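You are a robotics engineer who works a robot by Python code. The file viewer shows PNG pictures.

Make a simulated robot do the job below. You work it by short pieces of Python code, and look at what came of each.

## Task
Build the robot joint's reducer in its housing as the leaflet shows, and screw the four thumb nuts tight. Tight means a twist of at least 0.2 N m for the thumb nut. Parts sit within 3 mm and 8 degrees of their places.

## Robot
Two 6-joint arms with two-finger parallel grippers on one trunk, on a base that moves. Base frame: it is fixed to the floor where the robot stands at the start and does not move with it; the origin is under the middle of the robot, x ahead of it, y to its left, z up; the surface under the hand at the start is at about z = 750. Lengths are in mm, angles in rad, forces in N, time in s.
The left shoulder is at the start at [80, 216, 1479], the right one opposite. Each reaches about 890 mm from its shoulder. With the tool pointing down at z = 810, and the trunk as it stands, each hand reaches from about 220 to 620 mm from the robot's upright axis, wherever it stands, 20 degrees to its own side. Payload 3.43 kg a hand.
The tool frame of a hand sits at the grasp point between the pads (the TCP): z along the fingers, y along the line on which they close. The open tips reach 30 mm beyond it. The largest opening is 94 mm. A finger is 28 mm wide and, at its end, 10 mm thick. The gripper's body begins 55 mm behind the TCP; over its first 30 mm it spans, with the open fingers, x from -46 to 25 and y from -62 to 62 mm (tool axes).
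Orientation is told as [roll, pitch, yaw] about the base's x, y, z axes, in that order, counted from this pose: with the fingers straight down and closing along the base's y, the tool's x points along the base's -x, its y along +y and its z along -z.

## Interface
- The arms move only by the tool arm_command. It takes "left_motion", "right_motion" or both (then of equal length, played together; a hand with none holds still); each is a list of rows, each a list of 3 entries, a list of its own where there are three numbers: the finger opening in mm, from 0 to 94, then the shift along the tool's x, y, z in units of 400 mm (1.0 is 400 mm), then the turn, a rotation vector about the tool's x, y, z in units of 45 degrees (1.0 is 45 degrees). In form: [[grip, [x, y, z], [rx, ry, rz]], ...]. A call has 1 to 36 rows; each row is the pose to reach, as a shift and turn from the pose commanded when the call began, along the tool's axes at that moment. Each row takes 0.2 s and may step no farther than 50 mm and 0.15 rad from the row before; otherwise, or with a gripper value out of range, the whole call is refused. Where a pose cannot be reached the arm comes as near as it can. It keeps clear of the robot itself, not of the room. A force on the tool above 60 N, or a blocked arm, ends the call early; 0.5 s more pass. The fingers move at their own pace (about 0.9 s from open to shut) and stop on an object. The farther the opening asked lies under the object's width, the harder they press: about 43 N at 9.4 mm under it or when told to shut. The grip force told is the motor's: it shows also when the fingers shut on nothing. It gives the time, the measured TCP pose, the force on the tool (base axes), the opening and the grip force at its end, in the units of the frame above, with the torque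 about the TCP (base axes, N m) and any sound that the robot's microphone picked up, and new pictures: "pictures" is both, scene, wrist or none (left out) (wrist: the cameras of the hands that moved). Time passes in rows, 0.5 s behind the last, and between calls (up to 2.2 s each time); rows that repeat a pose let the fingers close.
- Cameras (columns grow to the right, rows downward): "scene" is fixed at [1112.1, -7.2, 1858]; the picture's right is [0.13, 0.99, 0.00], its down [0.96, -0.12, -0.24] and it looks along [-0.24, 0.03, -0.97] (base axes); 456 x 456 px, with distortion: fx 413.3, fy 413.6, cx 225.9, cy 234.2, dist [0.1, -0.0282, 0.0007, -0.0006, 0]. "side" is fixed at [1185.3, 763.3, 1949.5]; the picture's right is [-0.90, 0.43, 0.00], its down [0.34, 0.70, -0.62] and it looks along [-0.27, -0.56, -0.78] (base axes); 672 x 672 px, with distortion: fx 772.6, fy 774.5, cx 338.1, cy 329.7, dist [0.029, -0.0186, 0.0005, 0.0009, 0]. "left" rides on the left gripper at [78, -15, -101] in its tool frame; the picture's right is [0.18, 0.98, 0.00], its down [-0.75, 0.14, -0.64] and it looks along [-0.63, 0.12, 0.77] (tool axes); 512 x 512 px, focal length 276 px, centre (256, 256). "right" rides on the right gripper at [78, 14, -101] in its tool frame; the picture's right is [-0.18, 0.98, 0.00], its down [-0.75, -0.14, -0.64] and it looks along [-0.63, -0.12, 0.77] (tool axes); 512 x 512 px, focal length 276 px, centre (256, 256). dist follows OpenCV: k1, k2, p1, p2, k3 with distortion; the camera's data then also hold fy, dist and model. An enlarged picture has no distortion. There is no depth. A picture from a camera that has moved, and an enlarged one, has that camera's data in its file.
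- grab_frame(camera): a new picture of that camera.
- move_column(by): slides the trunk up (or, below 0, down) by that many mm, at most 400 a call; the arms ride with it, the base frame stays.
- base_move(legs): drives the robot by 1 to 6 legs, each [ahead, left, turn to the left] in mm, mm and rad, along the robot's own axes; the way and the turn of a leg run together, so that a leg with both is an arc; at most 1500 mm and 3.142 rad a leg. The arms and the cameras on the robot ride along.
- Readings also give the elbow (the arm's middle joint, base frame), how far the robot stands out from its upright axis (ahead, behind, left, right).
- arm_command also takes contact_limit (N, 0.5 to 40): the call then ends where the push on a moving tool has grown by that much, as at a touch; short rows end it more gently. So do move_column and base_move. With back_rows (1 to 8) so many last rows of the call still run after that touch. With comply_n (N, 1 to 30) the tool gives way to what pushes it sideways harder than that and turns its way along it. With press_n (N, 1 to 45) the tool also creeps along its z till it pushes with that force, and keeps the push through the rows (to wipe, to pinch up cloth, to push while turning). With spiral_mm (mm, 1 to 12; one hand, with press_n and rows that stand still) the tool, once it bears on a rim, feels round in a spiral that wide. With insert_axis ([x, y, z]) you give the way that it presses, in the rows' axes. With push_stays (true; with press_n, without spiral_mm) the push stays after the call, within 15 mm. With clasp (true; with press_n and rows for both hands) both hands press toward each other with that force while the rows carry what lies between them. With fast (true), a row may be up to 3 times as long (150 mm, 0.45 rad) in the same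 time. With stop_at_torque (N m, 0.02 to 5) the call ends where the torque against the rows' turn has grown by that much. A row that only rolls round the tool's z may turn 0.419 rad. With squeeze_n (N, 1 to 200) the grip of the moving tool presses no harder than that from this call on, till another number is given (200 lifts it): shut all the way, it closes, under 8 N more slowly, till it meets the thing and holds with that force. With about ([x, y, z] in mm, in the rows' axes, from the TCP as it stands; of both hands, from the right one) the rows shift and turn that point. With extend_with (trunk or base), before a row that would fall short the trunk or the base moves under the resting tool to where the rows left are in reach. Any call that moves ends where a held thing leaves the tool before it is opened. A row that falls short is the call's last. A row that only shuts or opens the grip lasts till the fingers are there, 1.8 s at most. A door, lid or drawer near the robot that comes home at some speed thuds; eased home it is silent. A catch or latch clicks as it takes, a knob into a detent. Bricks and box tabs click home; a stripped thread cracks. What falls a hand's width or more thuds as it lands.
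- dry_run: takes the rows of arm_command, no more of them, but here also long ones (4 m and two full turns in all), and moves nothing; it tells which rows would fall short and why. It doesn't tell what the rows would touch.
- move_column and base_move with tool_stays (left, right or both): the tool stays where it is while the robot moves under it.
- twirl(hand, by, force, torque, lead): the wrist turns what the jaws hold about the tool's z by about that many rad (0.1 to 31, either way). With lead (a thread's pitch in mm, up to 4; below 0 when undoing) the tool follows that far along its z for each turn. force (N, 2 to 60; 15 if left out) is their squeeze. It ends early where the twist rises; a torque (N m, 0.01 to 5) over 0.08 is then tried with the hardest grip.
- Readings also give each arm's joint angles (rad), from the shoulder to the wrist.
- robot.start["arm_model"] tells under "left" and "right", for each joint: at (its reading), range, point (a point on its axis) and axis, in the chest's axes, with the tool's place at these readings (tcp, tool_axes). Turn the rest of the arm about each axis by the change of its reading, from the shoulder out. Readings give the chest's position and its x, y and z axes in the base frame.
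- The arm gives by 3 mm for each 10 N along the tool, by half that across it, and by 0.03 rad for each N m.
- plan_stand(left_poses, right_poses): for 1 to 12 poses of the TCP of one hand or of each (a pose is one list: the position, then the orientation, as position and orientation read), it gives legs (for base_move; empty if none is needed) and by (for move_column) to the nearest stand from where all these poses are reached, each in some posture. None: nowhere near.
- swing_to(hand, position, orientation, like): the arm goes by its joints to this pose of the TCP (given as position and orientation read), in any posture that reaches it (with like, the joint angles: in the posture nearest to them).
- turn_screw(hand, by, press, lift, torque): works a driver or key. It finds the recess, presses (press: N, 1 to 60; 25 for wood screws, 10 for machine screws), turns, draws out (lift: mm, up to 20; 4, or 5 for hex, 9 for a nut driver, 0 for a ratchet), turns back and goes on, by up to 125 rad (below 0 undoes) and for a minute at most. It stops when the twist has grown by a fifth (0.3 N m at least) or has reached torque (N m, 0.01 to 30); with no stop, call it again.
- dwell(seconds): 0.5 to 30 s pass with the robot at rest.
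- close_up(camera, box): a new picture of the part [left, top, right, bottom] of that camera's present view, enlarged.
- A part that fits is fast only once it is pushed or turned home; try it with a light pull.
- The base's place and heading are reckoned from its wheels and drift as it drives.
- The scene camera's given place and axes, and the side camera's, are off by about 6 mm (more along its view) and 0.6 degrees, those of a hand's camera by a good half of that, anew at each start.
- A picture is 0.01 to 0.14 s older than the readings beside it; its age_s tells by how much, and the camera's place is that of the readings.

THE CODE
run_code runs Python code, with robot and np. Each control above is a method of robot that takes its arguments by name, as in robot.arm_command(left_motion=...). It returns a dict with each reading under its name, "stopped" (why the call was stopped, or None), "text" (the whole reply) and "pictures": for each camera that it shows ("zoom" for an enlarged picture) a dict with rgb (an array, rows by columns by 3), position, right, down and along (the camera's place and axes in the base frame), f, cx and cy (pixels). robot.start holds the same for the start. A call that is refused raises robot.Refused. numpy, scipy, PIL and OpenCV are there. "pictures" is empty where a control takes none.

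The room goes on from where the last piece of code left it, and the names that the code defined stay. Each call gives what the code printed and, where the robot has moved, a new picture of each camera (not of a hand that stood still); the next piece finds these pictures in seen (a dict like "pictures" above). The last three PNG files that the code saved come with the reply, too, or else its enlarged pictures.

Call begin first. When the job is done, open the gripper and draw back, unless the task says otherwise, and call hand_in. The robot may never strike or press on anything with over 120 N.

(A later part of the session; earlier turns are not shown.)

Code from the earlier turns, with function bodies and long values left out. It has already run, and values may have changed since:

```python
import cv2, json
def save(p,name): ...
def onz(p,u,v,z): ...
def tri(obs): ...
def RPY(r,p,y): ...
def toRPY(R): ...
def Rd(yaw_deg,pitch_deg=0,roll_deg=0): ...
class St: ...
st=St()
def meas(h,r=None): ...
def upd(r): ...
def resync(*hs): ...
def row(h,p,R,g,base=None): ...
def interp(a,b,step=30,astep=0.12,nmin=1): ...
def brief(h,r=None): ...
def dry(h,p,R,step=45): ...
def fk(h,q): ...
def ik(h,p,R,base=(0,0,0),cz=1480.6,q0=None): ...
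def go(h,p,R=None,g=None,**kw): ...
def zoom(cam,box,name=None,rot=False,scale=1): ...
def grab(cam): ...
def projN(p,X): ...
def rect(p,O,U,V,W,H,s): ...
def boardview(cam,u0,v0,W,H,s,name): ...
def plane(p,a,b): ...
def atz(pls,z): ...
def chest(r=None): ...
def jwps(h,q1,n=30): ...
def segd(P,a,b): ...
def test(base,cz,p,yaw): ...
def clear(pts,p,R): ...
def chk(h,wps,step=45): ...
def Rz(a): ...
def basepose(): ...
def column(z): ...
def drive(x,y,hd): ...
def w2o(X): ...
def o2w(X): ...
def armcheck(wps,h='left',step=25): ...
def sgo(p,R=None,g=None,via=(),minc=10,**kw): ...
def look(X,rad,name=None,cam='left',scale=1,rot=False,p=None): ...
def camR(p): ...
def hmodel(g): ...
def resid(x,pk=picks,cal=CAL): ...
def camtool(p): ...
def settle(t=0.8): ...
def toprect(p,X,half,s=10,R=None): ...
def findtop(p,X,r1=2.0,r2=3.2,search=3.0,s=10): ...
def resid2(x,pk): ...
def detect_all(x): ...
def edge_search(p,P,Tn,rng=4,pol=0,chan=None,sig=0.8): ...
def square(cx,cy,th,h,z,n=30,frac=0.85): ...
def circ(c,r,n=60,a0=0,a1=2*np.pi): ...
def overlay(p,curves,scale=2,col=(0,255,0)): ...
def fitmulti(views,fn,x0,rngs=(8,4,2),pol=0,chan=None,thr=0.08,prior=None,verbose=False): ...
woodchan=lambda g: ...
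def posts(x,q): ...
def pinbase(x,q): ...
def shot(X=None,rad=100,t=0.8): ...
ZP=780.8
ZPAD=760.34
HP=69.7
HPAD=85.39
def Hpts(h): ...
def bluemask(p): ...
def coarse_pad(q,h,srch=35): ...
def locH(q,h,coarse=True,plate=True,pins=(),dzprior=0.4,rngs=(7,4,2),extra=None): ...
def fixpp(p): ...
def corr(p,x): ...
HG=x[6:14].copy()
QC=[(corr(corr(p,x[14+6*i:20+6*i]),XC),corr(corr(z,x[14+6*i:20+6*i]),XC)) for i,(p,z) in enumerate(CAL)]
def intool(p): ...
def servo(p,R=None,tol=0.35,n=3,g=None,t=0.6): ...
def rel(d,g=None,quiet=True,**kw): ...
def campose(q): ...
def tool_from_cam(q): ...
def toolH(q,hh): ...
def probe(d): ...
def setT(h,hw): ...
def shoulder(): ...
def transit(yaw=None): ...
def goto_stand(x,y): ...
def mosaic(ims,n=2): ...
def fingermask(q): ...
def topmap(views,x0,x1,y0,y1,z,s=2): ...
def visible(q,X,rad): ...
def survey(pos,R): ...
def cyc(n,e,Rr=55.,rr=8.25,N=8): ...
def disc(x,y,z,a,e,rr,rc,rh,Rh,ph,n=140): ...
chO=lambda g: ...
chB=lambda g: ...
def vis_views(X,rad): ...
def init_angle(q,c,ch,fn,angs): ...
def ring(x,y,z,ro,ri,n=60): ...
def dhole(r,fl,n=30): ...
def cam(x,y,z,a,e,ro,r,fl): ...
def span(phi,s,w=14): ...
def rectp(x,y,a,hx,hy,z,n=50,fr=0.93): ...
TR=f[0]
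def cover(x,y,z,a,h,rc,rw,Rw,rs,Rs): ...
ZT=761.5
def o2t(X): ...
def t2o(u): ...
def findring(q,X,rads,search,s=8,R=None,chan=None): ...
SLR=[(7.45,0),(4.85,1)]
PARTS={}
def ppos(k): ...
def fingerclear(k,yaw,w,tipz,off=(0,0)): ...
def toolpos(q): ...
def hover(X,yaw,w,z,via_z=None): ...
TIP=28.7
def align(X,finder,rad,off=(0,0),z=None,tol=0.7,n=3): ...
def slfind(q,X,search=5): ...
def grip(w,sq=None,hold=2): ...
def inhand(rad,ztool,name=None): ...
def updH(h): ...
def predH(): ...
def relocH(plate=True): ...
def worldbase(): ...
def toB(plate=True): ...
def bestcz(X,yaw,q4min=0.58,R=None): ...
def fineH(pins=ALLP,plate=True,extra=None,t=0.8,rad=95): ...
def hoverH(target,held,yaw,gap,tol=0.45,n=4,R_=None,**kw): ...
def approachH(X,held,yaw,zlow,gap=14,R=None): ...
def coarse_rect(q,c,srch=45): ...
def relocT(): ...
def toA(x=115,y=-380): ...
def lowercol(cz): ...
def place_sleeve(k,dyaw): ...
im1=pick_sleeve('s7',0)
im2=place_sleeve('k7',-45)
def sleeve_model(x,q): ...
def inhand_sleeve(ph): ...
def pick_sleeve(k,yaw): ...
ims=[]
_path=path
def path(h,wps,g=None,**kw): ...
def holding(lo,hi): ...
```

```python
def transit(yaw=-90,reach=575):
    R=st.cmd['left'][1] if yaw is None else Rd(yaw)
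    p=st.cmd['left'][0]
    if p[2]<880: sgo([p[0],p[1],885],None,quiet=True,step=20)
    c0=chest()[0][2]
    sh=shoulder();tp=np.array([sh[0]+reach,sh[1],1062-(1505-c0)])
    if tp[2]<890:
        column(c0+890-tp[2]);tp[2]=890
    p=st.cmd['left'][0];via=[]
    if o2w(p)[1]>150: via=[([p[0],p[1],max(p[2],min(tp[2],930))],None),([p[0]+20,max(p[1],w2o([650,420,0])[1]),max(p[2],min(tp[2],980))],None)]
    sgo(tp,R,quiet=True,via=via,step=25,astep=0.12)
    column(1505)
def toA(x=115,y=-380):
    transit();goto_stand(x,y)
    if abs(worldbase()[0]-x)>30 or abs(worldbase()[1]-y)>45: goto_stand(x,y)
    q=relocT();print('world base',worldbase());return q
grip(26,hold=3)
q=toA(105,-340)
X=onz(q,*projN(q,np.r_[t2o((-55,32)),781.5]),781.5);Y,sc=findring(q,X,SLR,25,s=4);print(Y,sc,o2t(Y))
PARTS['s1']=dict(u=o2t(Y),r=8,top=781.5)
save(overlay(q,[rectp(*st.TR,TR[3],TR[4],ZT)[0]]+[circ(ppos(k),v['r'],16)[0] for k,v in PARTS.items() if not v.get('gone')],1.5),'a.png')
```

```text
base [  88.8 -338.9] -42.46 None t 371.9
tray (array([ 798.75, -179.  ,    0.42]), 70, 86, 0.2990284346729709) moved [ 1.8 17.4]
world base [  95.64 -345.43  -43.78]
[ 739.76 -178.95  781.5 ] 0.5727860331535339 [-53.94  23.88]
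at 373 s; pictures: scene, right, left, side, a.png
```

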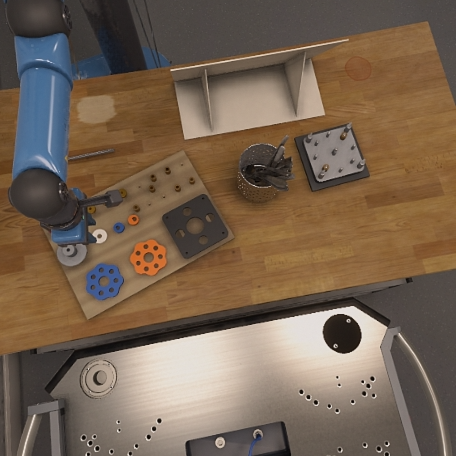

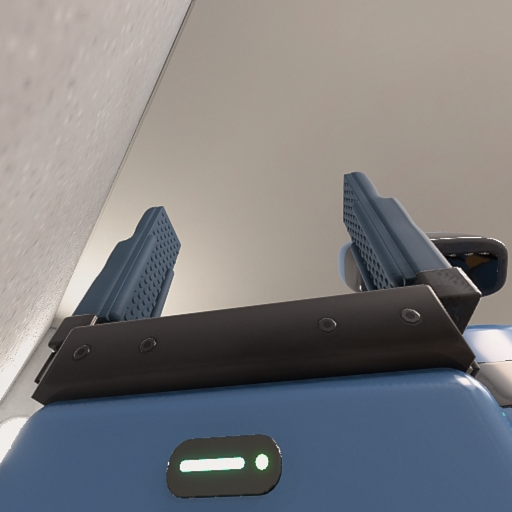

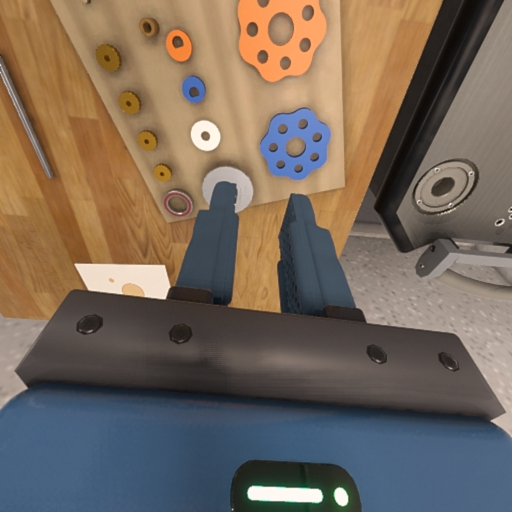

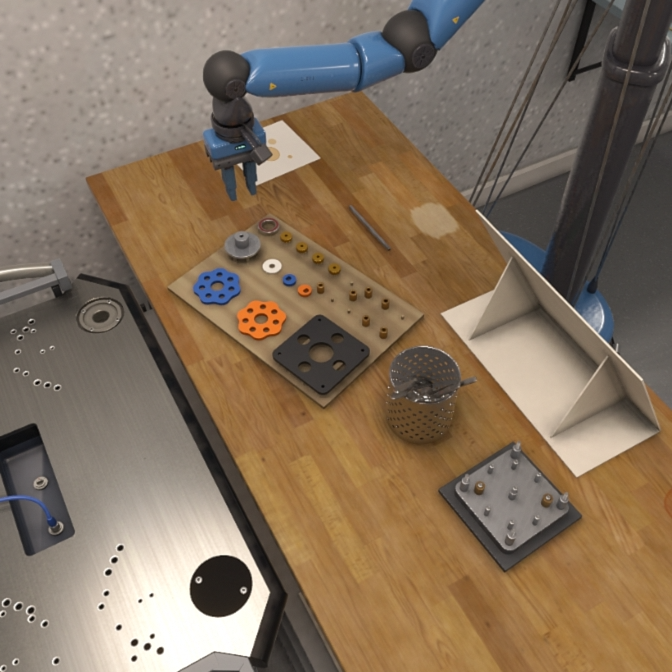

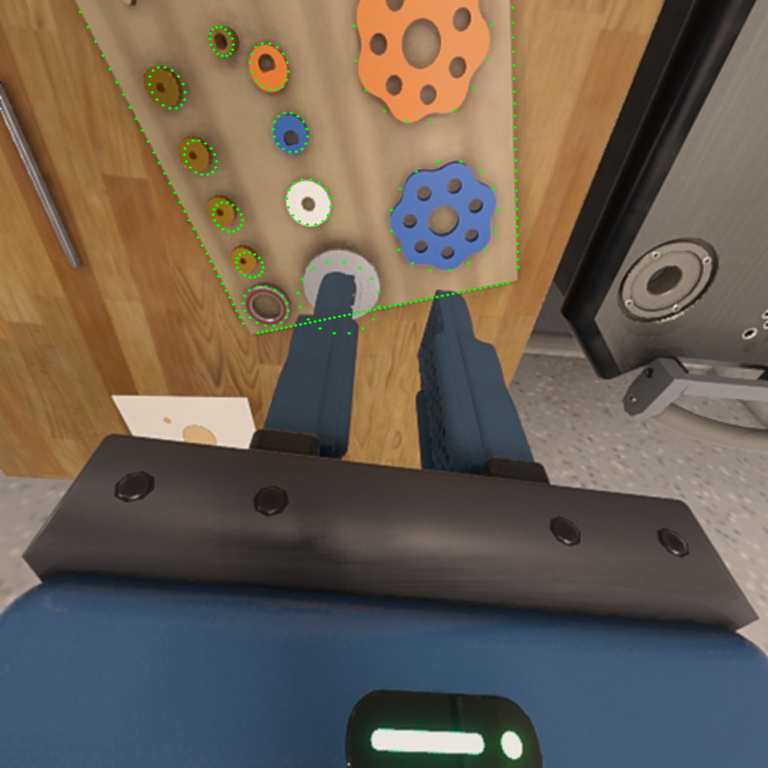

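```python
def grab_sleeve(k,yaw,tipup=7,sq=25):
    X=ppos(k);print(k,'finger clearance',fingerclear(k,yaw,26,ZT+tipup))
    lowercol(max(1330,min(1420,bestcz([X[0],X[1],795],yaw,0.8))))
    hover(X,yaw,26,828,880)
    Y,e,q=align(X,lambda q,X:slfind(q,X,7),26,off=(-1,0.5),z=826,n=2,tol=0.9)
    zg=ZT+tipup+TIP
    r=rel([e[0],e[1],e[2]+zg-826],step=4,contact_limit=5)
    if r['stopped']: raise RuntimeError('touched on the way down')
    Y,e,q=align(Y,lambda q,X:slfind(q,X,3),24,off=(-1,0.5),z=zg,n=3,tol=1.0)
    t,R=tool_from_cam(q);ph=R.T@(Y-t)
    grip(0,sq,hold=6);holding(13.5,16.8)
    return ph
ph=grab_sleeve('s1',-17)
a,im0=inhand_sleeve(ph);print(brief('left'))
rel([0,0,6],step=3);a,im1=inhand_sleeve(a)
settle(4);a,im2=inhand_sleeve(a);print(brief('left'))
for i in range(3): rel([0,0,25],step=25);rel([0,0,-25],step=25)
a,im3=inhand_sleeve(a);print(brief('left'))
save(mosaic([im0,im1,im2,im3]),'a.png')
```

```text
s1 finger clearance (np.float64(7.5), 'camO')
before [-1.22  0.05 15.65] coarse [-3.07  0.88 18.15] 0.24 fit (array([ 0.53,  0.42, 12.99]), 56, 76, 0.3367405378058479)
left t=386 p=[ 741.5 -178.4  797.6] rpy=[  0.23  -0.17 -16.96] F=[0.  0.5 0.5] T=[ 0.04 -0.02  0.01] w=14.7 g=25.8 stop=None
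before [ 0.53  0.42 12.99] coarse [-1.19  0.62 15.49] 0.23 fit (array([ 0.65,  0.39, 12.76]), 54, 77, 0.34002682541378487)
before [ 0.65  0.39 12.76] coarse [-0.95  0.62 15.26] 0.23 fit (array([ 0.62,  0.4 , 12.82]), 56, 79, 0.3496137809025839)
left t=392 p=[ 740.5 -178.   803.8] rpy=[  0.23  -0.17 -16.96] F=[0.  0.6 0.2] T=[0.03 0.02 0.01] w=14.7 g=25.2 stop=None
left t=396 p=[ 741.4 -178.   804.9] rpy=[  0.23  -0.06 -16.96] F=[ 0.8 -0.4  0.1] T=[ 0.01 -0.01 -0.01] w=14.7 g=25.2 stop=None err=4.0
before [ 0.62  0.4  12.82] coarse [-1.1   0.62 15.32] 0.28 fit (array([ 0.57,  0.41, 12.9 ]), 56, 79, 0.3697905737464965)
left t=396 p=[ 741.  -178.1  804.9] rpy=[  0.23  -0.06 -16.96] F=[-0.6  0.7 -0.2] T=[0.01 0.01 0.03] w=14.7 g=25.4 stop=None
at 396 s; pictures: scene, right, left, side, a.png
```

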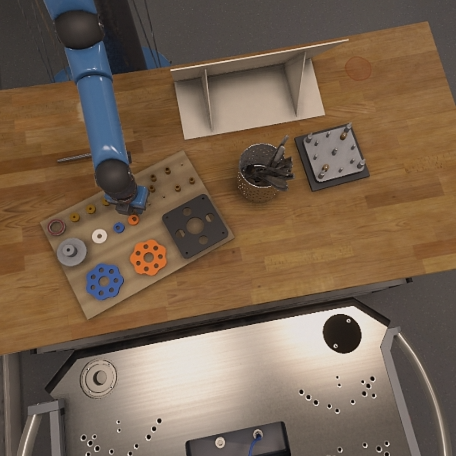

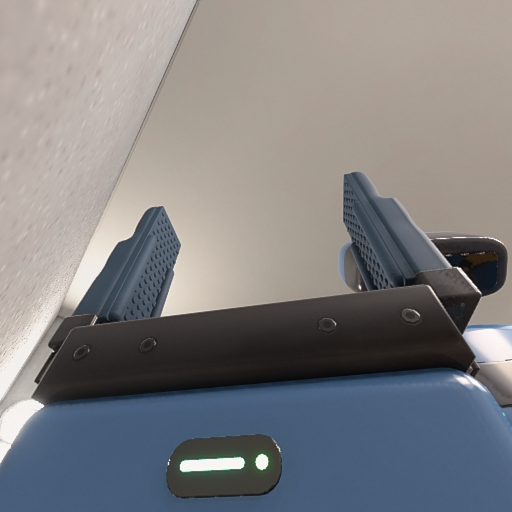

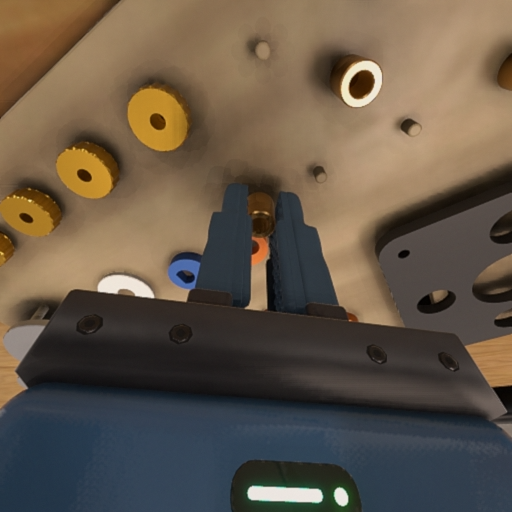

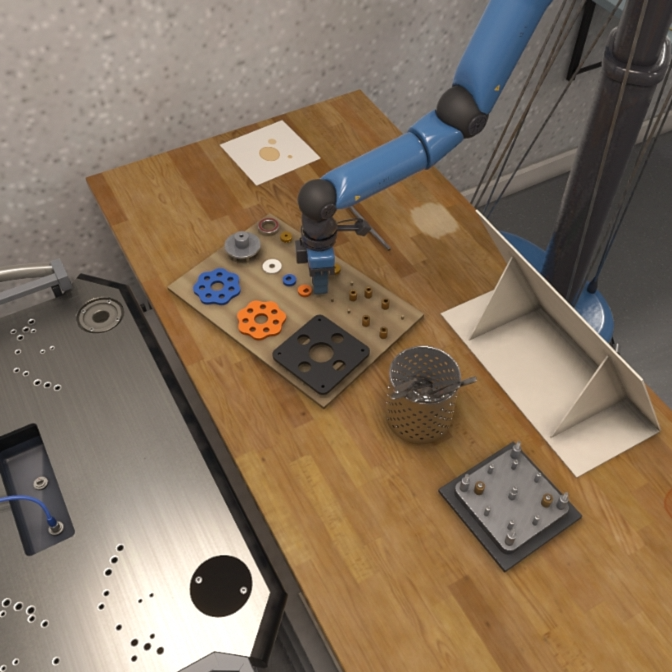

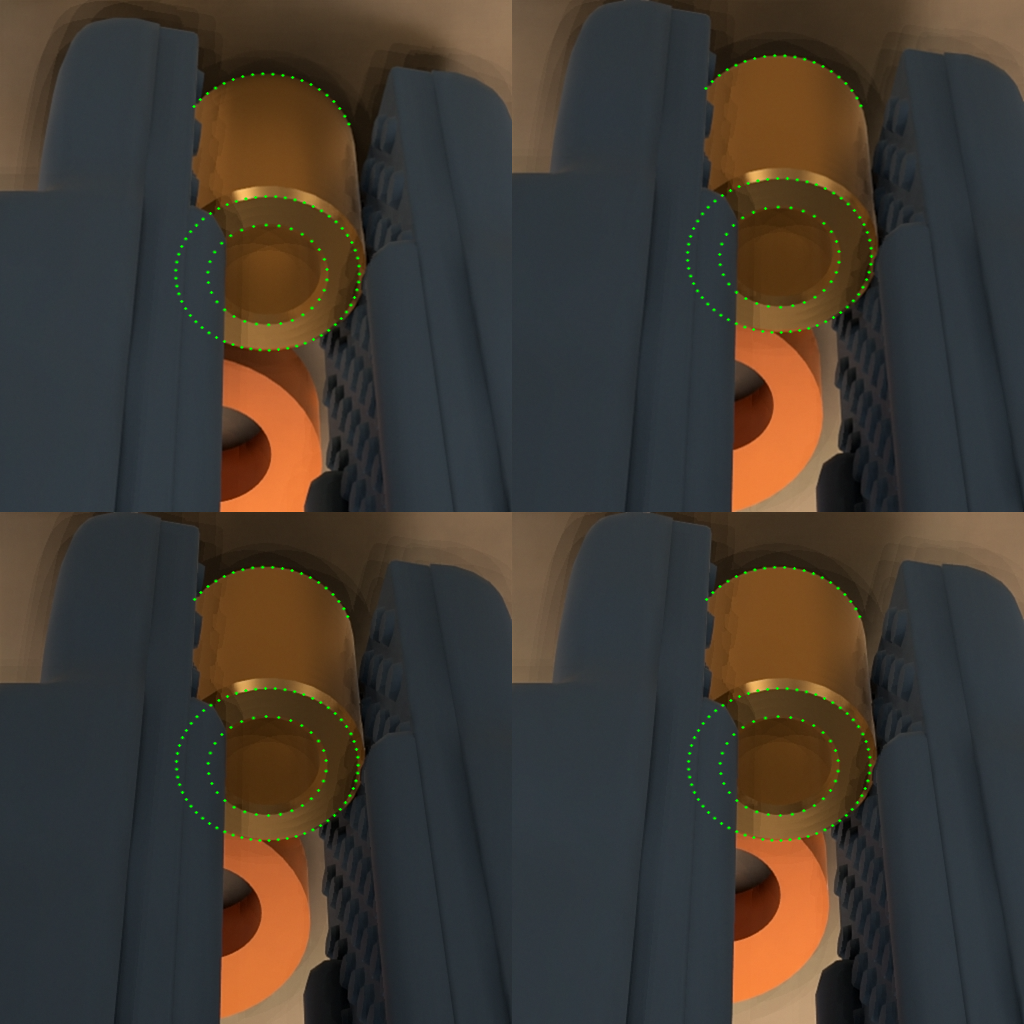

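```python
st.held=a;PARTS['s1']['gone']=True
def toB(plate=True,w=None):
    transit()
    if w: holding(*w)
    r=goto_stand(5,330)
    if r['stopped']: raise RuntimeError(r['stopped'])
    relocH(plate)
    r=goto_stand(5,465)
    if r['stopped']: raise RuntimeError(r['stopped'])
    q,h=relocH(plate);print('world base',worldbase())
    if w: holding(*w)
    return q,h
def place_sleeve(k,dyaw):
    yaw=np.degrees(st.H[2])+dyaw;bot=st.held+[0,0,20]
    approachH(Hpts(st.H)[k],bot,yaw,808,gap=10);holding(13.5,16.8)
    em,m,el,q4=armcheck([(st.cmd['left'][0]-[0,0,36],None)]);print('clear',m)
    if m.min()<12 or em>1: raise RuntimeError('clearance')
    e,q=hoverH(lambda h:Hpts(h)[k],bot,yaw,4,tol=0.8,n=3)
    if q['inf']['inl']<90 or np.linalg.norm(e[:2])>1.6: raise RuntimeError('alignment')
    r=rel([e[0]*0.6,e[1]*0.6,e[2]-30],step=1.5,contact_limit=7)
    q,h,tt,R=fineH();d=(tt+R@bot)[2]-ZP-h[3];print('bottom above plate %.1f'%d,'pin in tool',(R.T@(Hpts(h)[k]-tt))[:2],'held',st.held)
    if d>2.5: raise RuntimeError('not down')
    grip(24,hold=4);rel([0,0,45],step=8)
    q,h,tt,R=fineH();updH(h);return q['rgb']
rel([0,0,25],step=8)
q,h=toB(w=(13.5,16.8));save(overlay(q,[square(h[0],h[1],h[2],HPAD,ZPAD)[0]],1),'a.png')
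save(place_sleeve('k5',-135),'b.png')
```

```text
left t=398 p=[ 742.7 -178.6  827.5] rpy=[  0.23  -0.06 -16.96] F=[-0.3  0.1  0. ] T=[0.   0.   0.01] w=14.7 g=24.7 stop=None err=4.2
base [-23.3 311.9] -42.97 None t 408.5
H [641.26 365.65   0.17   0.03] 9.91 {'inl': 285, 'n': 318, 'rms': 0.27, 'pins': 0} moved [ -3.  -13.9]
base [-23.2 451.7] -42.97 None t 411.3
H [643.24 361.93   0.17   1.03] 9.96 {'inl': 206, 'n': 236, 'rms': 0.25, 'pins': 0} moved [ 2.  -3.7]
world base [  4.57 472.61 -44.97]
clear [147  53  23  68  45 154  73  79]
  e [ 0.96  0.47 -4.41] rpy [  -0.04    0.06 -125.04] {'inl': 182, 'n': 205, 'rms': 0.21, 'pins': 4}
  e [-0.65 -0.31  0.47] rpy [  -0.09   -0.06 -125.04] {'inl': 182, 'n': 203, 'rms': 0.24, 'pins': 4}
left t=424 p=[611.1 315.4 816.7] rpy=[  -0.06   -0.06 -125.08] F=[-0.1  0.2  0.3] T=[0.01 0.04 0.04] w=14.7 g=24.8 stop=stopped in row 20 (left hand): the force on the tool changed by as much as was asked; the commanded pose now lies on the row's line, as far along as the tool got err=0.0
bottom above plate 0.2 pin in tool [ 1.02 -0.17] held [ 0.57  0.41 12.9 ]
at 428 s; pictures: scene, right, left, side, a.png, b.png
```

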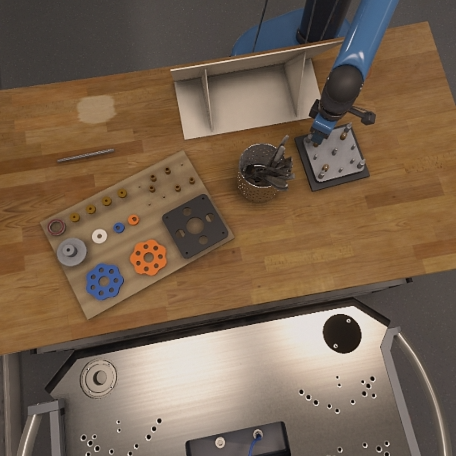

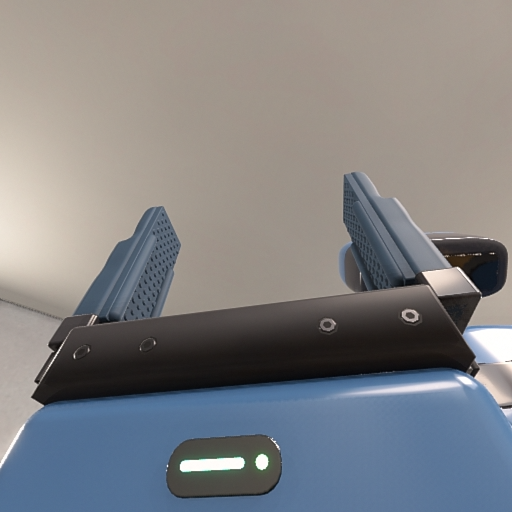

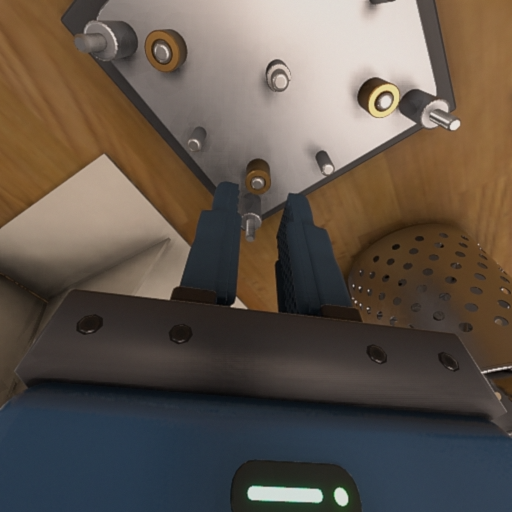

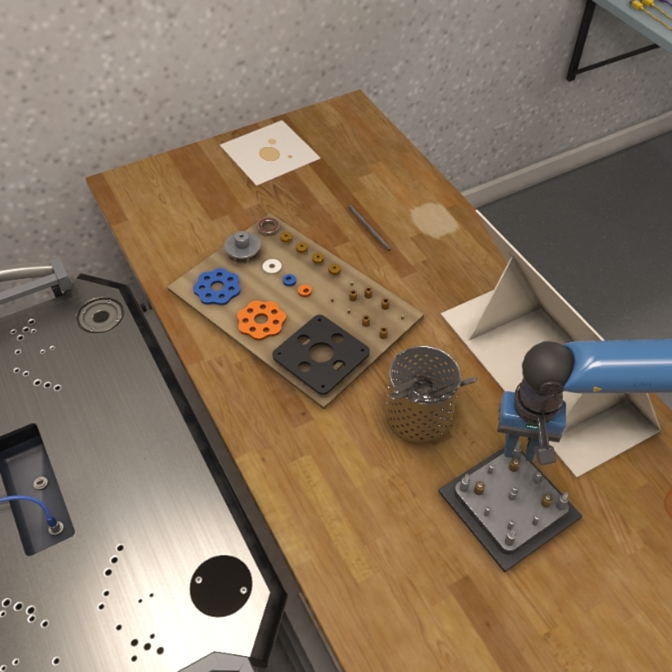

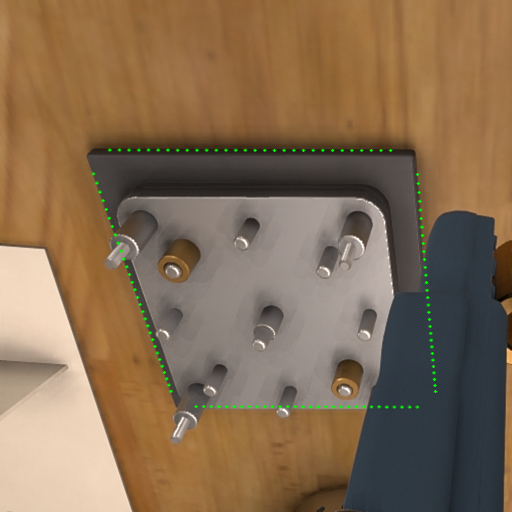

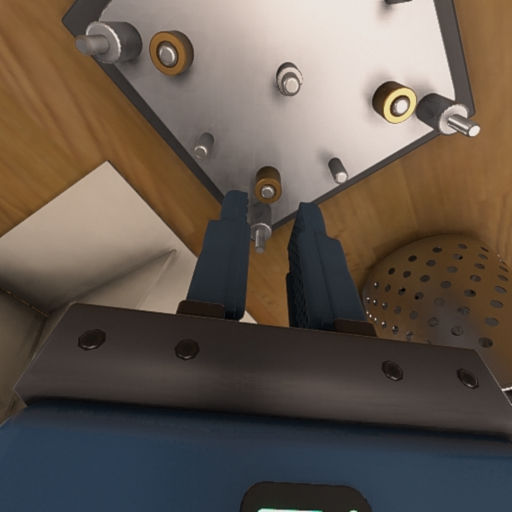

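```python
for k in PARTS:
    if k[0]=='s': PARTS[k]['top']=783.3
def pick_sleeve(k,yaw):
    ph=grab_sleeve(k,yaw,tipup=9.5)
    r=rel([0,0,14],step=3,contact_limit=12)
    if r['stopped']: raise RuntimeError('stuck')
    a,im=inhand_sleeve(ph);holding(13.5,16.8)
    if abs(a[0])>2.6 or abs(a[1]-0.45)>0.5: save(im,'a.png');raise RuntimeError('off centre')
    rel([0,0,20],step=6);st.held=a;PARTS[k]['gone']=True
    return im
ims=[]
for s_,y_,k_,d_ in [('s2',20,'k4',-70),('s3',-60,'k6',-45)]:
    toA(105,-340);ims.append(pick_sleeve(s_,y_));toB(w=(13.5,16.8));ims.append(place_sleeve(k_,d_));save(cv2.resize(mosaic(ims),None,fx=.7,fy=.7,interpolation=cv2.INTER_AREA),'a.png')
```

```text
base [ 100.7 -328.9] -42.74 None t 440.3
tray (array([ 802.76, -177.52,    0.42]), 69, 89, 0.30424492876658527) moved [-1.6 16.7]
world base [ 102.42 -330.64  -44.59]
s2 finger clearance (np.float64(10.5), 's6')
before [-0.12  0.71 16.11] coarse [-2.1   0.5  18.61] 0.24 fit (array([-0.65,  0.53, 16.58]), 46, 79, 0.3919539829015533)
base [-14.1 336. ] -42.97 None t 469.9
H [635.81 374.01   0.18   0.31] 10.57 {'inl': 300, 'n': 316, 'rms': 0.29, 'pins': 0} moved [-7.4 -5.6]
base [-26.1 448.7] -42.06 None t 472.9
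H [637.   375.02   0.19   0.74] 10.72 {'inl': 232, 'n': 250, 'rms': 0.3, 'pins': 0} moved [1.2 1. ]
world base [  8.82 465.64 -44.81]
clear [178  83  26  72  51  72 147  50]
  e [ 2.57 -1.26 -4.01] rpy [ -0.35  -0.11 -59.15] {'inl': 178, 'n': 242, 'rms': 0.26, 'pins': 5}
  e [-1.03  0.72 -0.19] rpy [ -0.3   -0.11 -59.1 ] {'inl': 176, 'n': 252, 'rms': 0.23, 'pins': 5}
  e [-0.2  -0.31  0.1 ] rpy [ -0.33  -0.13 -59.1 ] {'inl': 167, 'n': 234, 'rms': 0.23, 'pins': 4}
left t=485 p=[582.  362.1 818.6] rpy=[ -0.17  -0.06 -59.01] F=[-1.3  1.6  4.3] T=[ 0.03  0.02 -0.05] w=14.7 g=25.1 stop=None err=4.4
bottom above plate 0.3 pin in tool [-0.6   0.06] held [-0.65  0.53 16.58]
left t=488 p=[582.2 362.  818.3] rpy=[ -0.29  -0.06 -59.01] F=[0.3 0.  0.9] T=[0.01 0.01 0.03] w=23.7 g=0.0 stop=None err=4.1
base [ 108.7 -339.2] -42.4 None t 501.4
tray (array([ 799.67, -162.97,    0.44]), 95, 95, 0.24735182395028546) moved [-4.  17.2]
world base [ 110.22 -344.27  -45.21]
s3 finger clearance (np.float64(23.9), 's4')
before [-0.43  0.36 14.97] coarse [-2.28  0.75 17.47] 0.46 fit (array([-0.88,  0.47, 15.26]), 55, 80, 0.34645695180155867)
base [-21.2 312. ] -42.91 None t 529.1
H [631.65 375.56   0.19   0.44] 11.05 {'inl': 279, 'n': 316, 'rms': 0.28, 'pins': 0} moved [  0.8 -15.9]
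base [-35.4 439.6] -42.0 None t 531.8
H [631.91 373.88   0.19   0.58] 11.11 {'inl': 233, 'n': 241, 'rms': 0.27, 'pins': 0} moved [ 0.3 -1.7]
world base [  4.79 461.96 -45.15]
clear [114  31  30  53  29  95 129  58]
  e [ 0.98  3.09 -5.15] rpy [ -0.06   0.04 -33.75] {'inl': 187, 'n': 258, 'rms': 0.23, 'pins': 7}
  e [-0.73 -0.51  0.56] rpy [  0.03  -0.02 -33.76] {'inl': 192, 'n': 249, 'rms': 0.24, 'pins': 6}
  e [-0.84  0.65 -0.01] rpy [  0.01   0.1  -33.83] {'inl': 175, 'n': 255, 'rms': 0.22, 'pins': 7}
left t=546 p=[640.9 319.8 817. ] rpy=[  0.11  -0.23 -33.86] F=[ 1.3 -2.2 -0.4] T=[-0.05 -0.04  0.03] w=14.9 g=26.0 stop=stopped in row 21 (left hand): the force on the tool changed by as much as was asked; the commanded pose now lies on the row's line, as far along as the tool got err=0.0
bottom above plate 0.6 pin in tool [-1.24  0.29] held [-0.88  0.47 15.26]
at 551 s; pictures: scene, right, left, side, a.png
```

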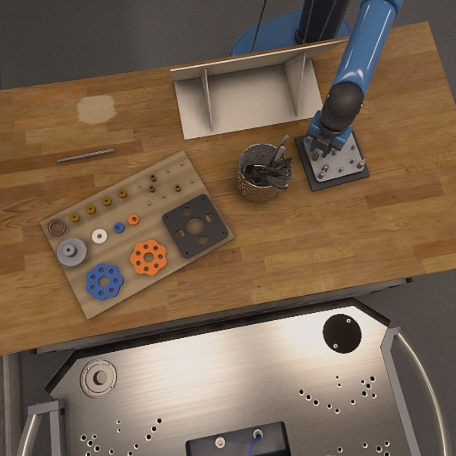

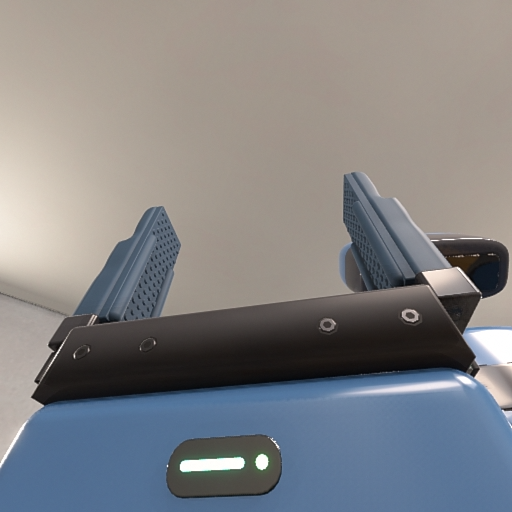

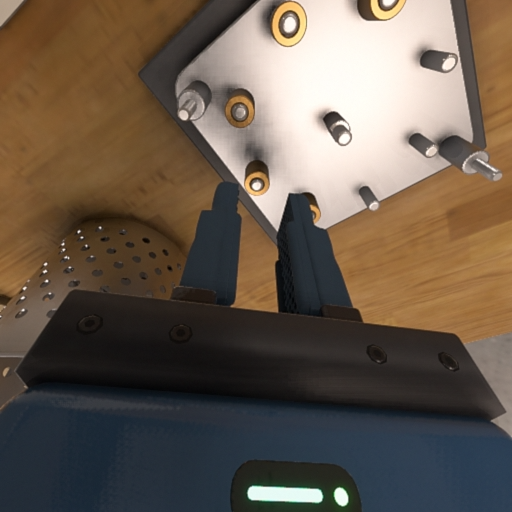

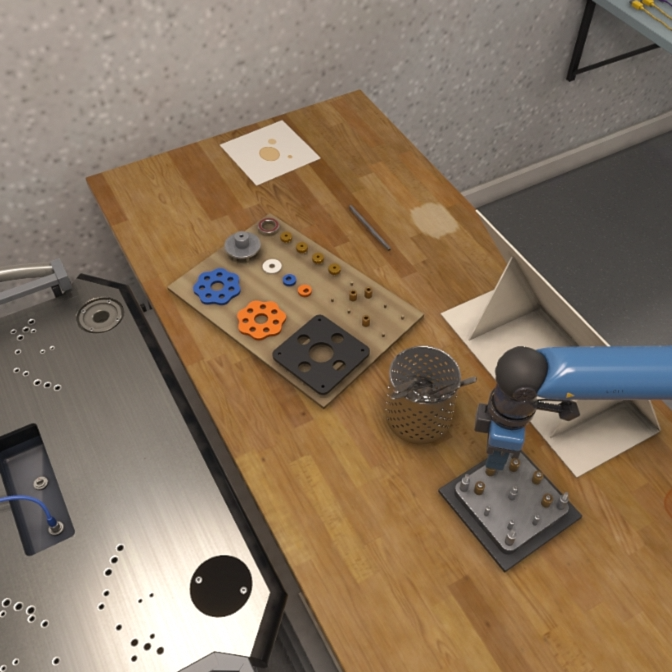

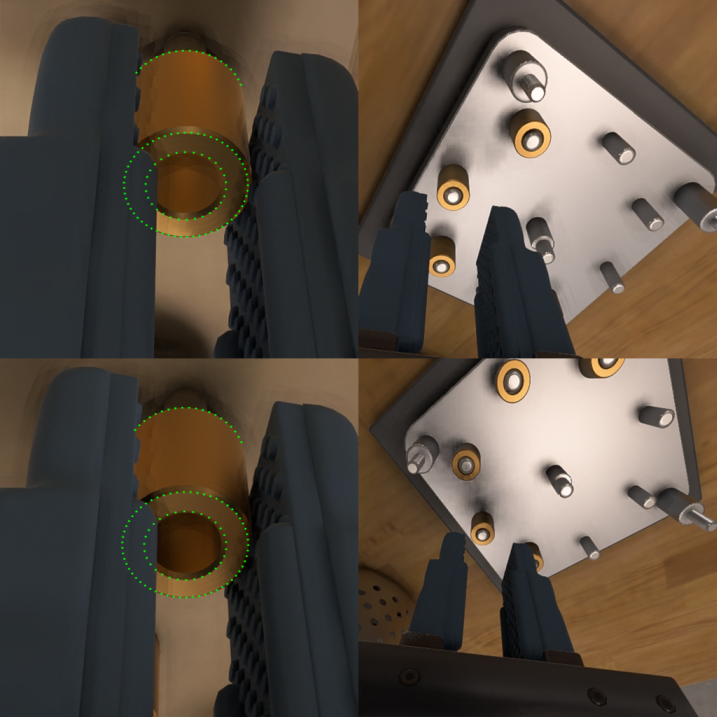

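```python
ims=[]
for s_,y_,k_,d_ in [('s6',-40,'k0',-45),('s4',-8,'k1',-135),('s5',-30,'k2',-45)]:
    toA(105,-340);pick_sleeve(s_,y_);toB(w=(13.5,16.8));ims.append(place_sleeve(k_,d_));save(cv2.resize(np.hstack(ims),None,fx=.7,fy=.7,interpolation=cv2.INTER_AREA),'a.png')
```

```text
base [ 107.5 -313. ] -41.77 None t 563.0
tray (array([ 802.23, -160.98,    0.45]), 72, 89, 0.2950749779607387) moved [-1.1 19.3]
world base [ 107.23 -317.41  -44.78]
s6 finger clearance (np.float64(20.3), 'cov')
before [-0.82  1.04 16.24] coarse [-2.17  0.88 18.74] 0.32 fit (array([-0.32,  0.42, 15.69]), 60, 77, 0.39179180898128046)
base [-17.4 298.7] -41.48 None t 591.5
H [629.38 380.22   0.2    1.04] 11.59 {'inl': 278, 'n': 316, 'rms': 0.3, 'pins': 0} moved [ -2.  -12.6]
base [-36.4 440.5] -41.37 None t 594.3
H [630.07 378.71   0.2    1.13] 11.65 {'inl': 244, 'n': 247, 'rms': 0.25, 'pins': 0} moved [ 0.7 -1.5]
world base [  6.35 464.15 -45.05]
clear [110  55  61 115  87 143 189 112]
  e [-0.39  0.72 -7.17] rpy [ -0.11   0.07 -33.41] {'inl': 223, 'n': 240, 'rms': 0.22, 'pins': 7}
  e [ 0.25 -0.17  0.16] rpy [ -0.29  -0.06 -33.43] {'inl': 208, 'n': 222, 'rms': 0.21, 'pins': 7}
left t=607 p=[683.  388.3 818.4] rpy=[ -0.23   0.06 -33.58] F=[-2.2  0.3 -0.7] T=[0.02 0.06 0.03] w=15.2 g=24.7 stop=stopped in row 19 (left hand): the force on the tool changed by as much as was asked; the commanded pose now lies on the row's line, as far along as the tool got err=0.0
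bottom above plate 1.0 pin in tool [-0.33  0.31] held [-0.32  0.42 15.69]
base [ 122.2 -348.3] -40.39 None t 623.8
tray (array([ 807.35, -159.11,    0.45]), 74, 96, 0.2506832134866169) moved [ 1.7 14.6]
world base [ 113.6  -349.14  -43.94]
s4 finger clearance (np.float64(14.0), 's5')
left t=631 p=[ 662.4 -114.6  828. ] rpy=[ 0.17 -0.17 -7.91] F=[-0.1 -0.2  0.6] T=[-0.03 -0.02 -0.03] w=25.8 g=0.1 stop=None err=4.3
before [-0.57  0.88 15.47] coarse [-1.12  0.38 16.72] 0.35 fit (array([-0.64,  0.46, 16.01]), 54, 81, 0.31326010440922275)
left t=642 p=[ 661.2 -115.6  881.4] rpy=[ 0.17 -0.06 -7.91] F=[-0.9  0.   0.6] T=[ 0.01 -0.01  0.  ] w=14.8 g=25.2 stop=None err=4.1
base [-25.3 299.2] -41.54 None t 652.3
H [627.56 380.64   0.21   0.73] 11.89 {'inl': 280, 'n': 297, 'rms': 0.29, 'pins': 0} moved [ -4.4 -12.6]
base [-43.5 439.6] -41.77 None t 655.0
H [627.81 379.86   0.21   2.31] 11.95 {'inl': 239, 'n': 256, 'rms': 0.21, 'pins': 0} moved [ 0.3 -0.8]
world base [  1.95 466.05 -45.75]
clear [139  75  76 152 133 243 157 188]
  e [ 2.01 -1.67 -5.54] rpy [   0.13    0.04 -123.01] {'inl': 142, 'n': 148, 'rms': 0.23, 'pins': 0}
  e [-0.61  0.07 -1.13] rpy [   0.13    0.08 -123.04] {'inl': 133, 'n': 141, 'rms': 0.24, 'pins': 0}
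left t=664 p=[658.3 424.  839.8] rpy=[   0.17    0.   -123.07] F=[-0.9 -0.1  0. ] T=[-0.05  0.01  0.  ] w=14.8 g=25.6 stop=stopped in row 6 (left hand): the force on the tool changed by as much as was asked; the commanded pose now lies on the row's line, as far along as the tool got err=0.0
bottom above plate 23.9 pin in tool [-2.27 -0.92] held [-0.64  0.46 16.01]
Traceback (most recent call last):
  File "code65", line 4, in <module>
    toA(105,-340);pick_sleeve(s_,y_);toB(w=(13.5,16.8));ims.append(place_sleeve(k_,d_));save(cv2.resize(np.hstack(ims),None,fx=.7,fy=.7,interpolation=cv2.INTER_AREA),'a.png')
                                                                   ~~~~~~~~~~~~^^^^^^^
  File "code63", line 23, in place_sleeve
    if d>2.5: raise RuntimeError('not down')
              ^^^^^^^^^^^^^^^^^^^^^^^^^^^^^^
RuntimeError: not down
at 665 s; pictures: scene, right, left, side, a.png
```

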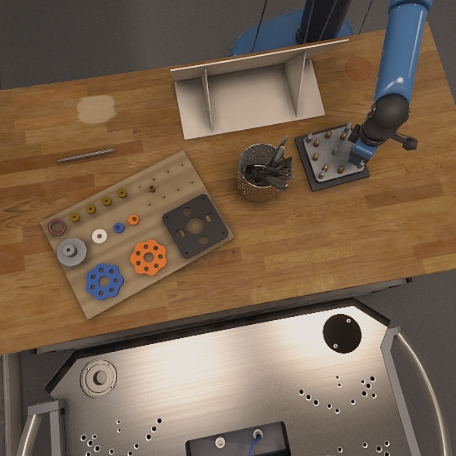

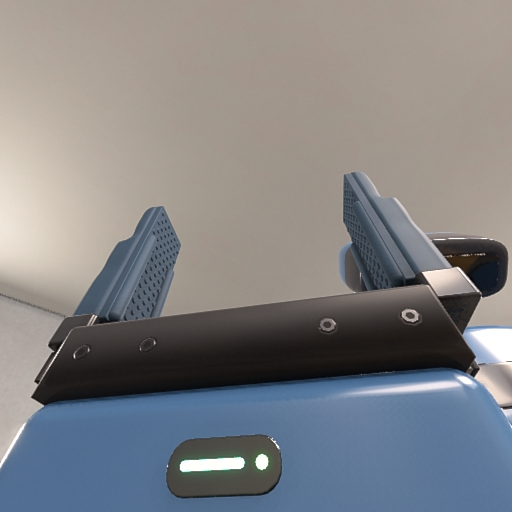

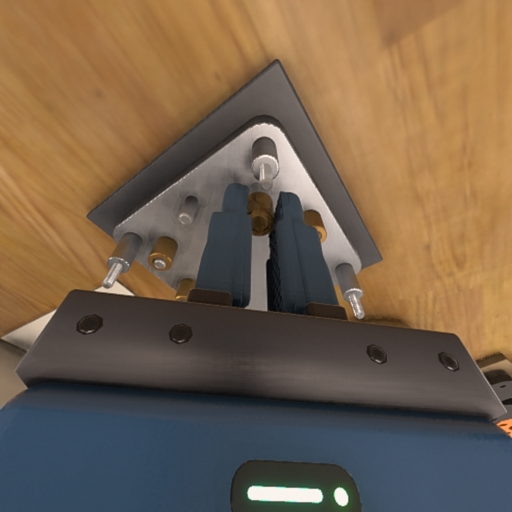

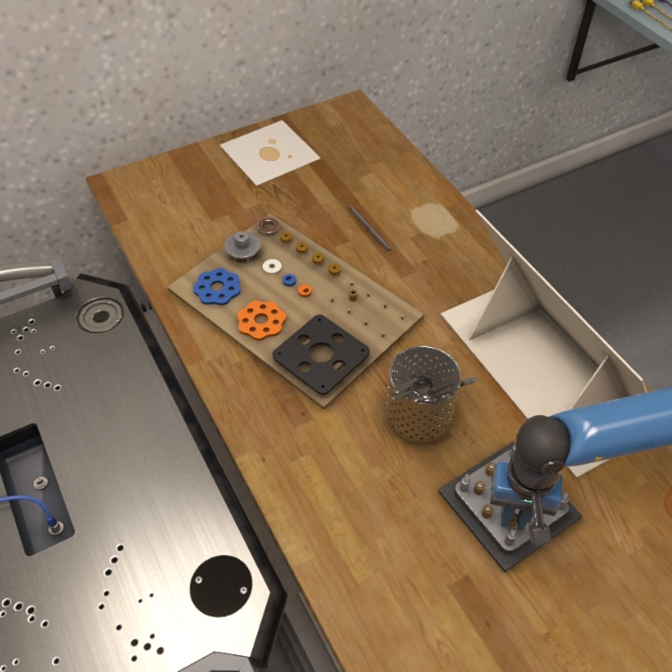

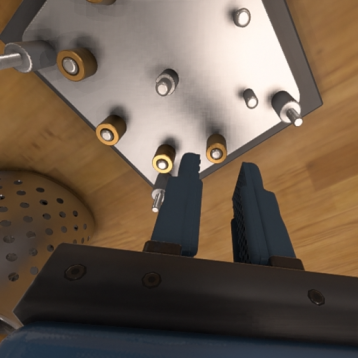

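```python
def silh(c,r,z0,z1,campos,n=6):
    d=np.array(campos[:2])-c[:2];a=np.arctan2(d[1],d[0]);b=np.arccos(min(r/np.linalg.norm(d),1));P=[];T=[]
    for sg in(1,-1):
        zz=np.linspace(z0,z1,n);P.append(np.c_[np.full(n,c[0]+r*np.cos(a+sg*b)),np.full(n,c[1]+r*np.sin(a+sg*b)),zz]);T.append(np.tile([0,0,float(sg)],(n,1)))
    return np.vstack(P),np.vstack(T)
def cat(L): return np.vstack([a for a,b in L]),np.vstack([b for a,b in L])
mm=hmodel(HG);V=[z for p,z in QC]
print('post sil',fitmulti(V,lambda x,q:cat([silh(mm['s%d'%k],x[0],786,804,q['position']) for k in range(4)]),[6.8],rngs=(3,2)))
print('stud sil',fitmulti(V,lambda x,q:cat([silh(mm['s%d'%k],x[0],815,824,q['position']) for k in range(4)]),[3],rngs=(3,2)))
def postfeat(x,low=True):
    m=Hpts(x);L=[]
    for k in range(4):
        c=m['s%d'%k];L.append(circ((c[0],c[1],807.8+x[3]),6.46,16))
    return cat(L)
def slfeat(ks):
    def f(x):
        m=Hpts(x);return cat([circ((*m[k][:2],800.8+x[3]),7.45,16) for k in ks])
    return f
SLEEVES=['k0','k3','k4','k5','k6','k7']
def EX(): return [(postfeat,0,None,0.08,1.0),(slfeat(SLEEVES),0,None,0.06,0.6)]
rel([0,0,28],step=6)
k='k1';yaw=np.degrees(st.H[2])+45;bot=st.held+[0,0,20]
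X=Hpts(st.H)[k]+[0,0,26]-Rd(yaw)@bot;sgo(X,Rd(yaw),quiet=True,astep=0.13,via=[(X,Rd(yaw-90))])
_fineH=fineH
def fineH(**kw):
    if 'extra' not in kw: kw['extra']=EX()
    return _fineH(**kw)
e,q=hoverH(lambda h:Hpts(h)[k],bot,yaw,4,tol=0.7,n=4)
h=q['h'];print(h);save(overlay(q,[square(h[0],h[1],h[2],HP,ZP+h[3])[0],postfeat(h)[0],slfeat(SLEEVES)(h)[0]],1.5),'a.png')
```

```text
post sil (array([6.87]), 226, 283, 0.3263705417874472)
stud sil (array([2.88]), 138, 200, 0.3162757708542572)
  e [ -2.35  -1.88 -20.24] rpy [ 0.2  -0.1  57.02] {'inl': 239, 'n': 302, 'rms': 0.28, 'pins': 5}
  e [ 0.45 -1.34 -0.4 ] rpy [ 0.28 -0.13 57.08] {'inl': 231, 'n': 273, 'rms': 0.25, 'pins': 4}
  e [ 0.35 -0.27 -0.1 ] rpy [ 0.27 -0.1  57.01] {'inl': 229, 'n': 277, 'rms': 0.26, 'pins': 4}
[626.92 378.75   0.21   0.78]
at 675 s; pictures: scene, left, side, a.png
```

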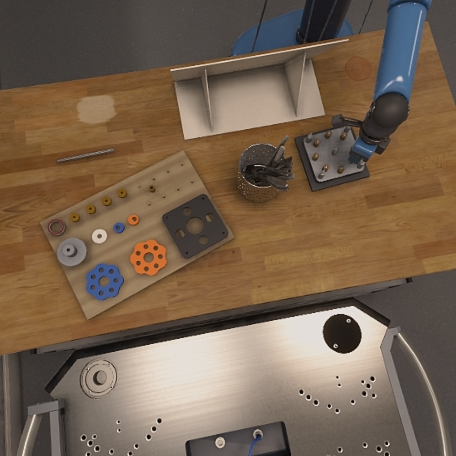

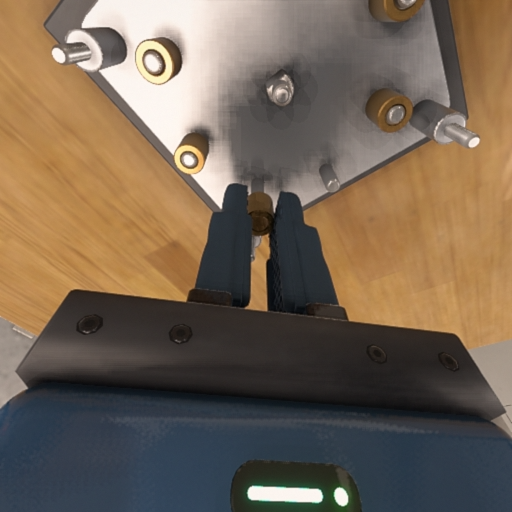

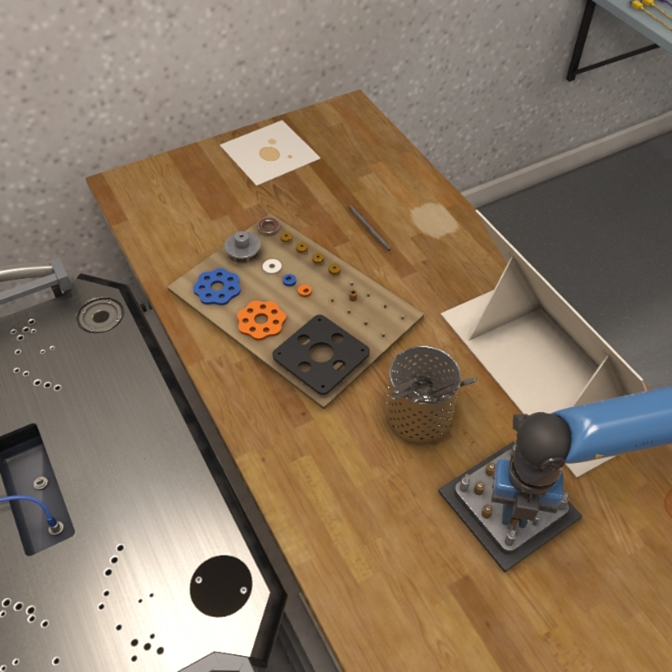

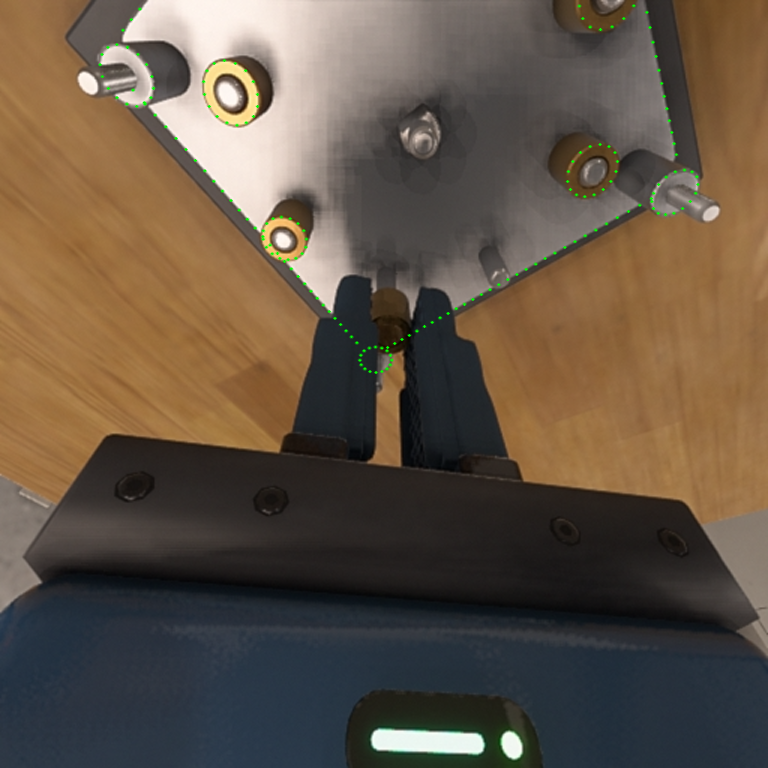

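```python
r=rel([e[0]*0.6,e[1]*0.6,e[2]-30],step=1.5,contact_limit=7)
q,h,tt,R=fineH();d=(tt+R@bot)[2]-ZP-h[3];print('bottom above plate %.1f'%d)
assert d<2.5
grip(24,hold=4);rel([0,0,45],step=8);SLEEVES.append('k1')
toA(105,-340);pick_sleeve('s5',-30);toB(w=(13.5,16.8));im=place_sleeve('k2',20);SLEEVES.append('k2')
sgo((st.H[0]+15,st.H[1]+5,900),Rd(-20),g=60,quiet=True);q,h,tt,R=fineH();print(h,q['inf']);save(overlay(q,[slfeat(SLEEVES)(h)[0]],1.5),'a.png')
```

```text
left t=680 p=[656.9 423.  817.9] rpy=[ 0.29 -0.06 57.01] F=[-0.4  1.8 -0.1] T=[ 0.03 -0.01 -0.01] w=14.8 g=25.3 stop=stopped in row 21 (left hand): the force on the tool changed by as much as was asked; the commanded pose now lies on the row's line, as far along as the tool got err=0.0
bottom above plate 0.3
base [  99.1 -342. ] -41.31 None t 698.1
tray (array([ 805.61, -155.21,    0.46]), 77, 90, 0.2885835612525448) moved [-2.4 15.7]
world base [  91.23 -339.3   -45.29]
s5 finger clearance (np.float64(38.7), 'n3')
before [ 0.39  1.51 15.35] coarse [ 2.37  0.   12.85] 0.32 fit (array([ 0.54,  0.4 , 15.53]), 56, 82, 0.33009097930398884)
base [-10.8 309.4] -41.71 None t 726.2
H [622.34 380.92   0.21   1.06] 12.19 {'inl': 277, 'n': 311, 'rms': 0.3, 'pins': 0} moved [ -3.1 -14.7]
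base [-39.4 429.9] -40.79 None t 729.2
H [623.26 375.94   0.21   0.46] 12.29 {'inl': 245, 'n': 250, 'rms': 0.26, 'pins': 0} moved [ 0.9 -5. ]
world base [ 10.83 464.04 -45.12]
clear [177  98  78 127 130  92 192 153]
  e [-2.24  2.24 -7.05] rpy [-0.24 -0.05 32.33] {'inl': 301, 'n': 378, 'rms': 0.28, 'pins': 7}
  e [-0.69  0.69  0.73] rpy [-0.18 -0.07 32.27] {'inl': 263, 'n': 348, 'rms': 0.26, 'pins': 5}
  e [-0.15 -0.19  0.53] rpy [-0.19 -0.09 32.28] {'inl': 256, 'n': 373, 'rms': 0.28, 'pins': 7}
left t=744 p=[610.6 431.  817.4] rpy=[-0.34 -0.06 32.2 ] F=[ 1.9 -2.2 -0.2] T=[-0.02 -0.02  0.02] w=14.8 g=21.7 stop=stopped in row 20 (left hand): the force on the tool changed by as much as was asked; the commanded pose now lies on the row's line, as far along as the tool got err=0.0
bottom above plate 1.0 pin in tool [ 0.31 -0.03] held [ 0.54  0.4  15.53]
[622.03 376.44   0.22  -0.55] {'inl': 308, 'n': 389, 'rms': 0.25, 'pins': 7}
at 751 s; pictures: scene, right, left, side, a.png
```

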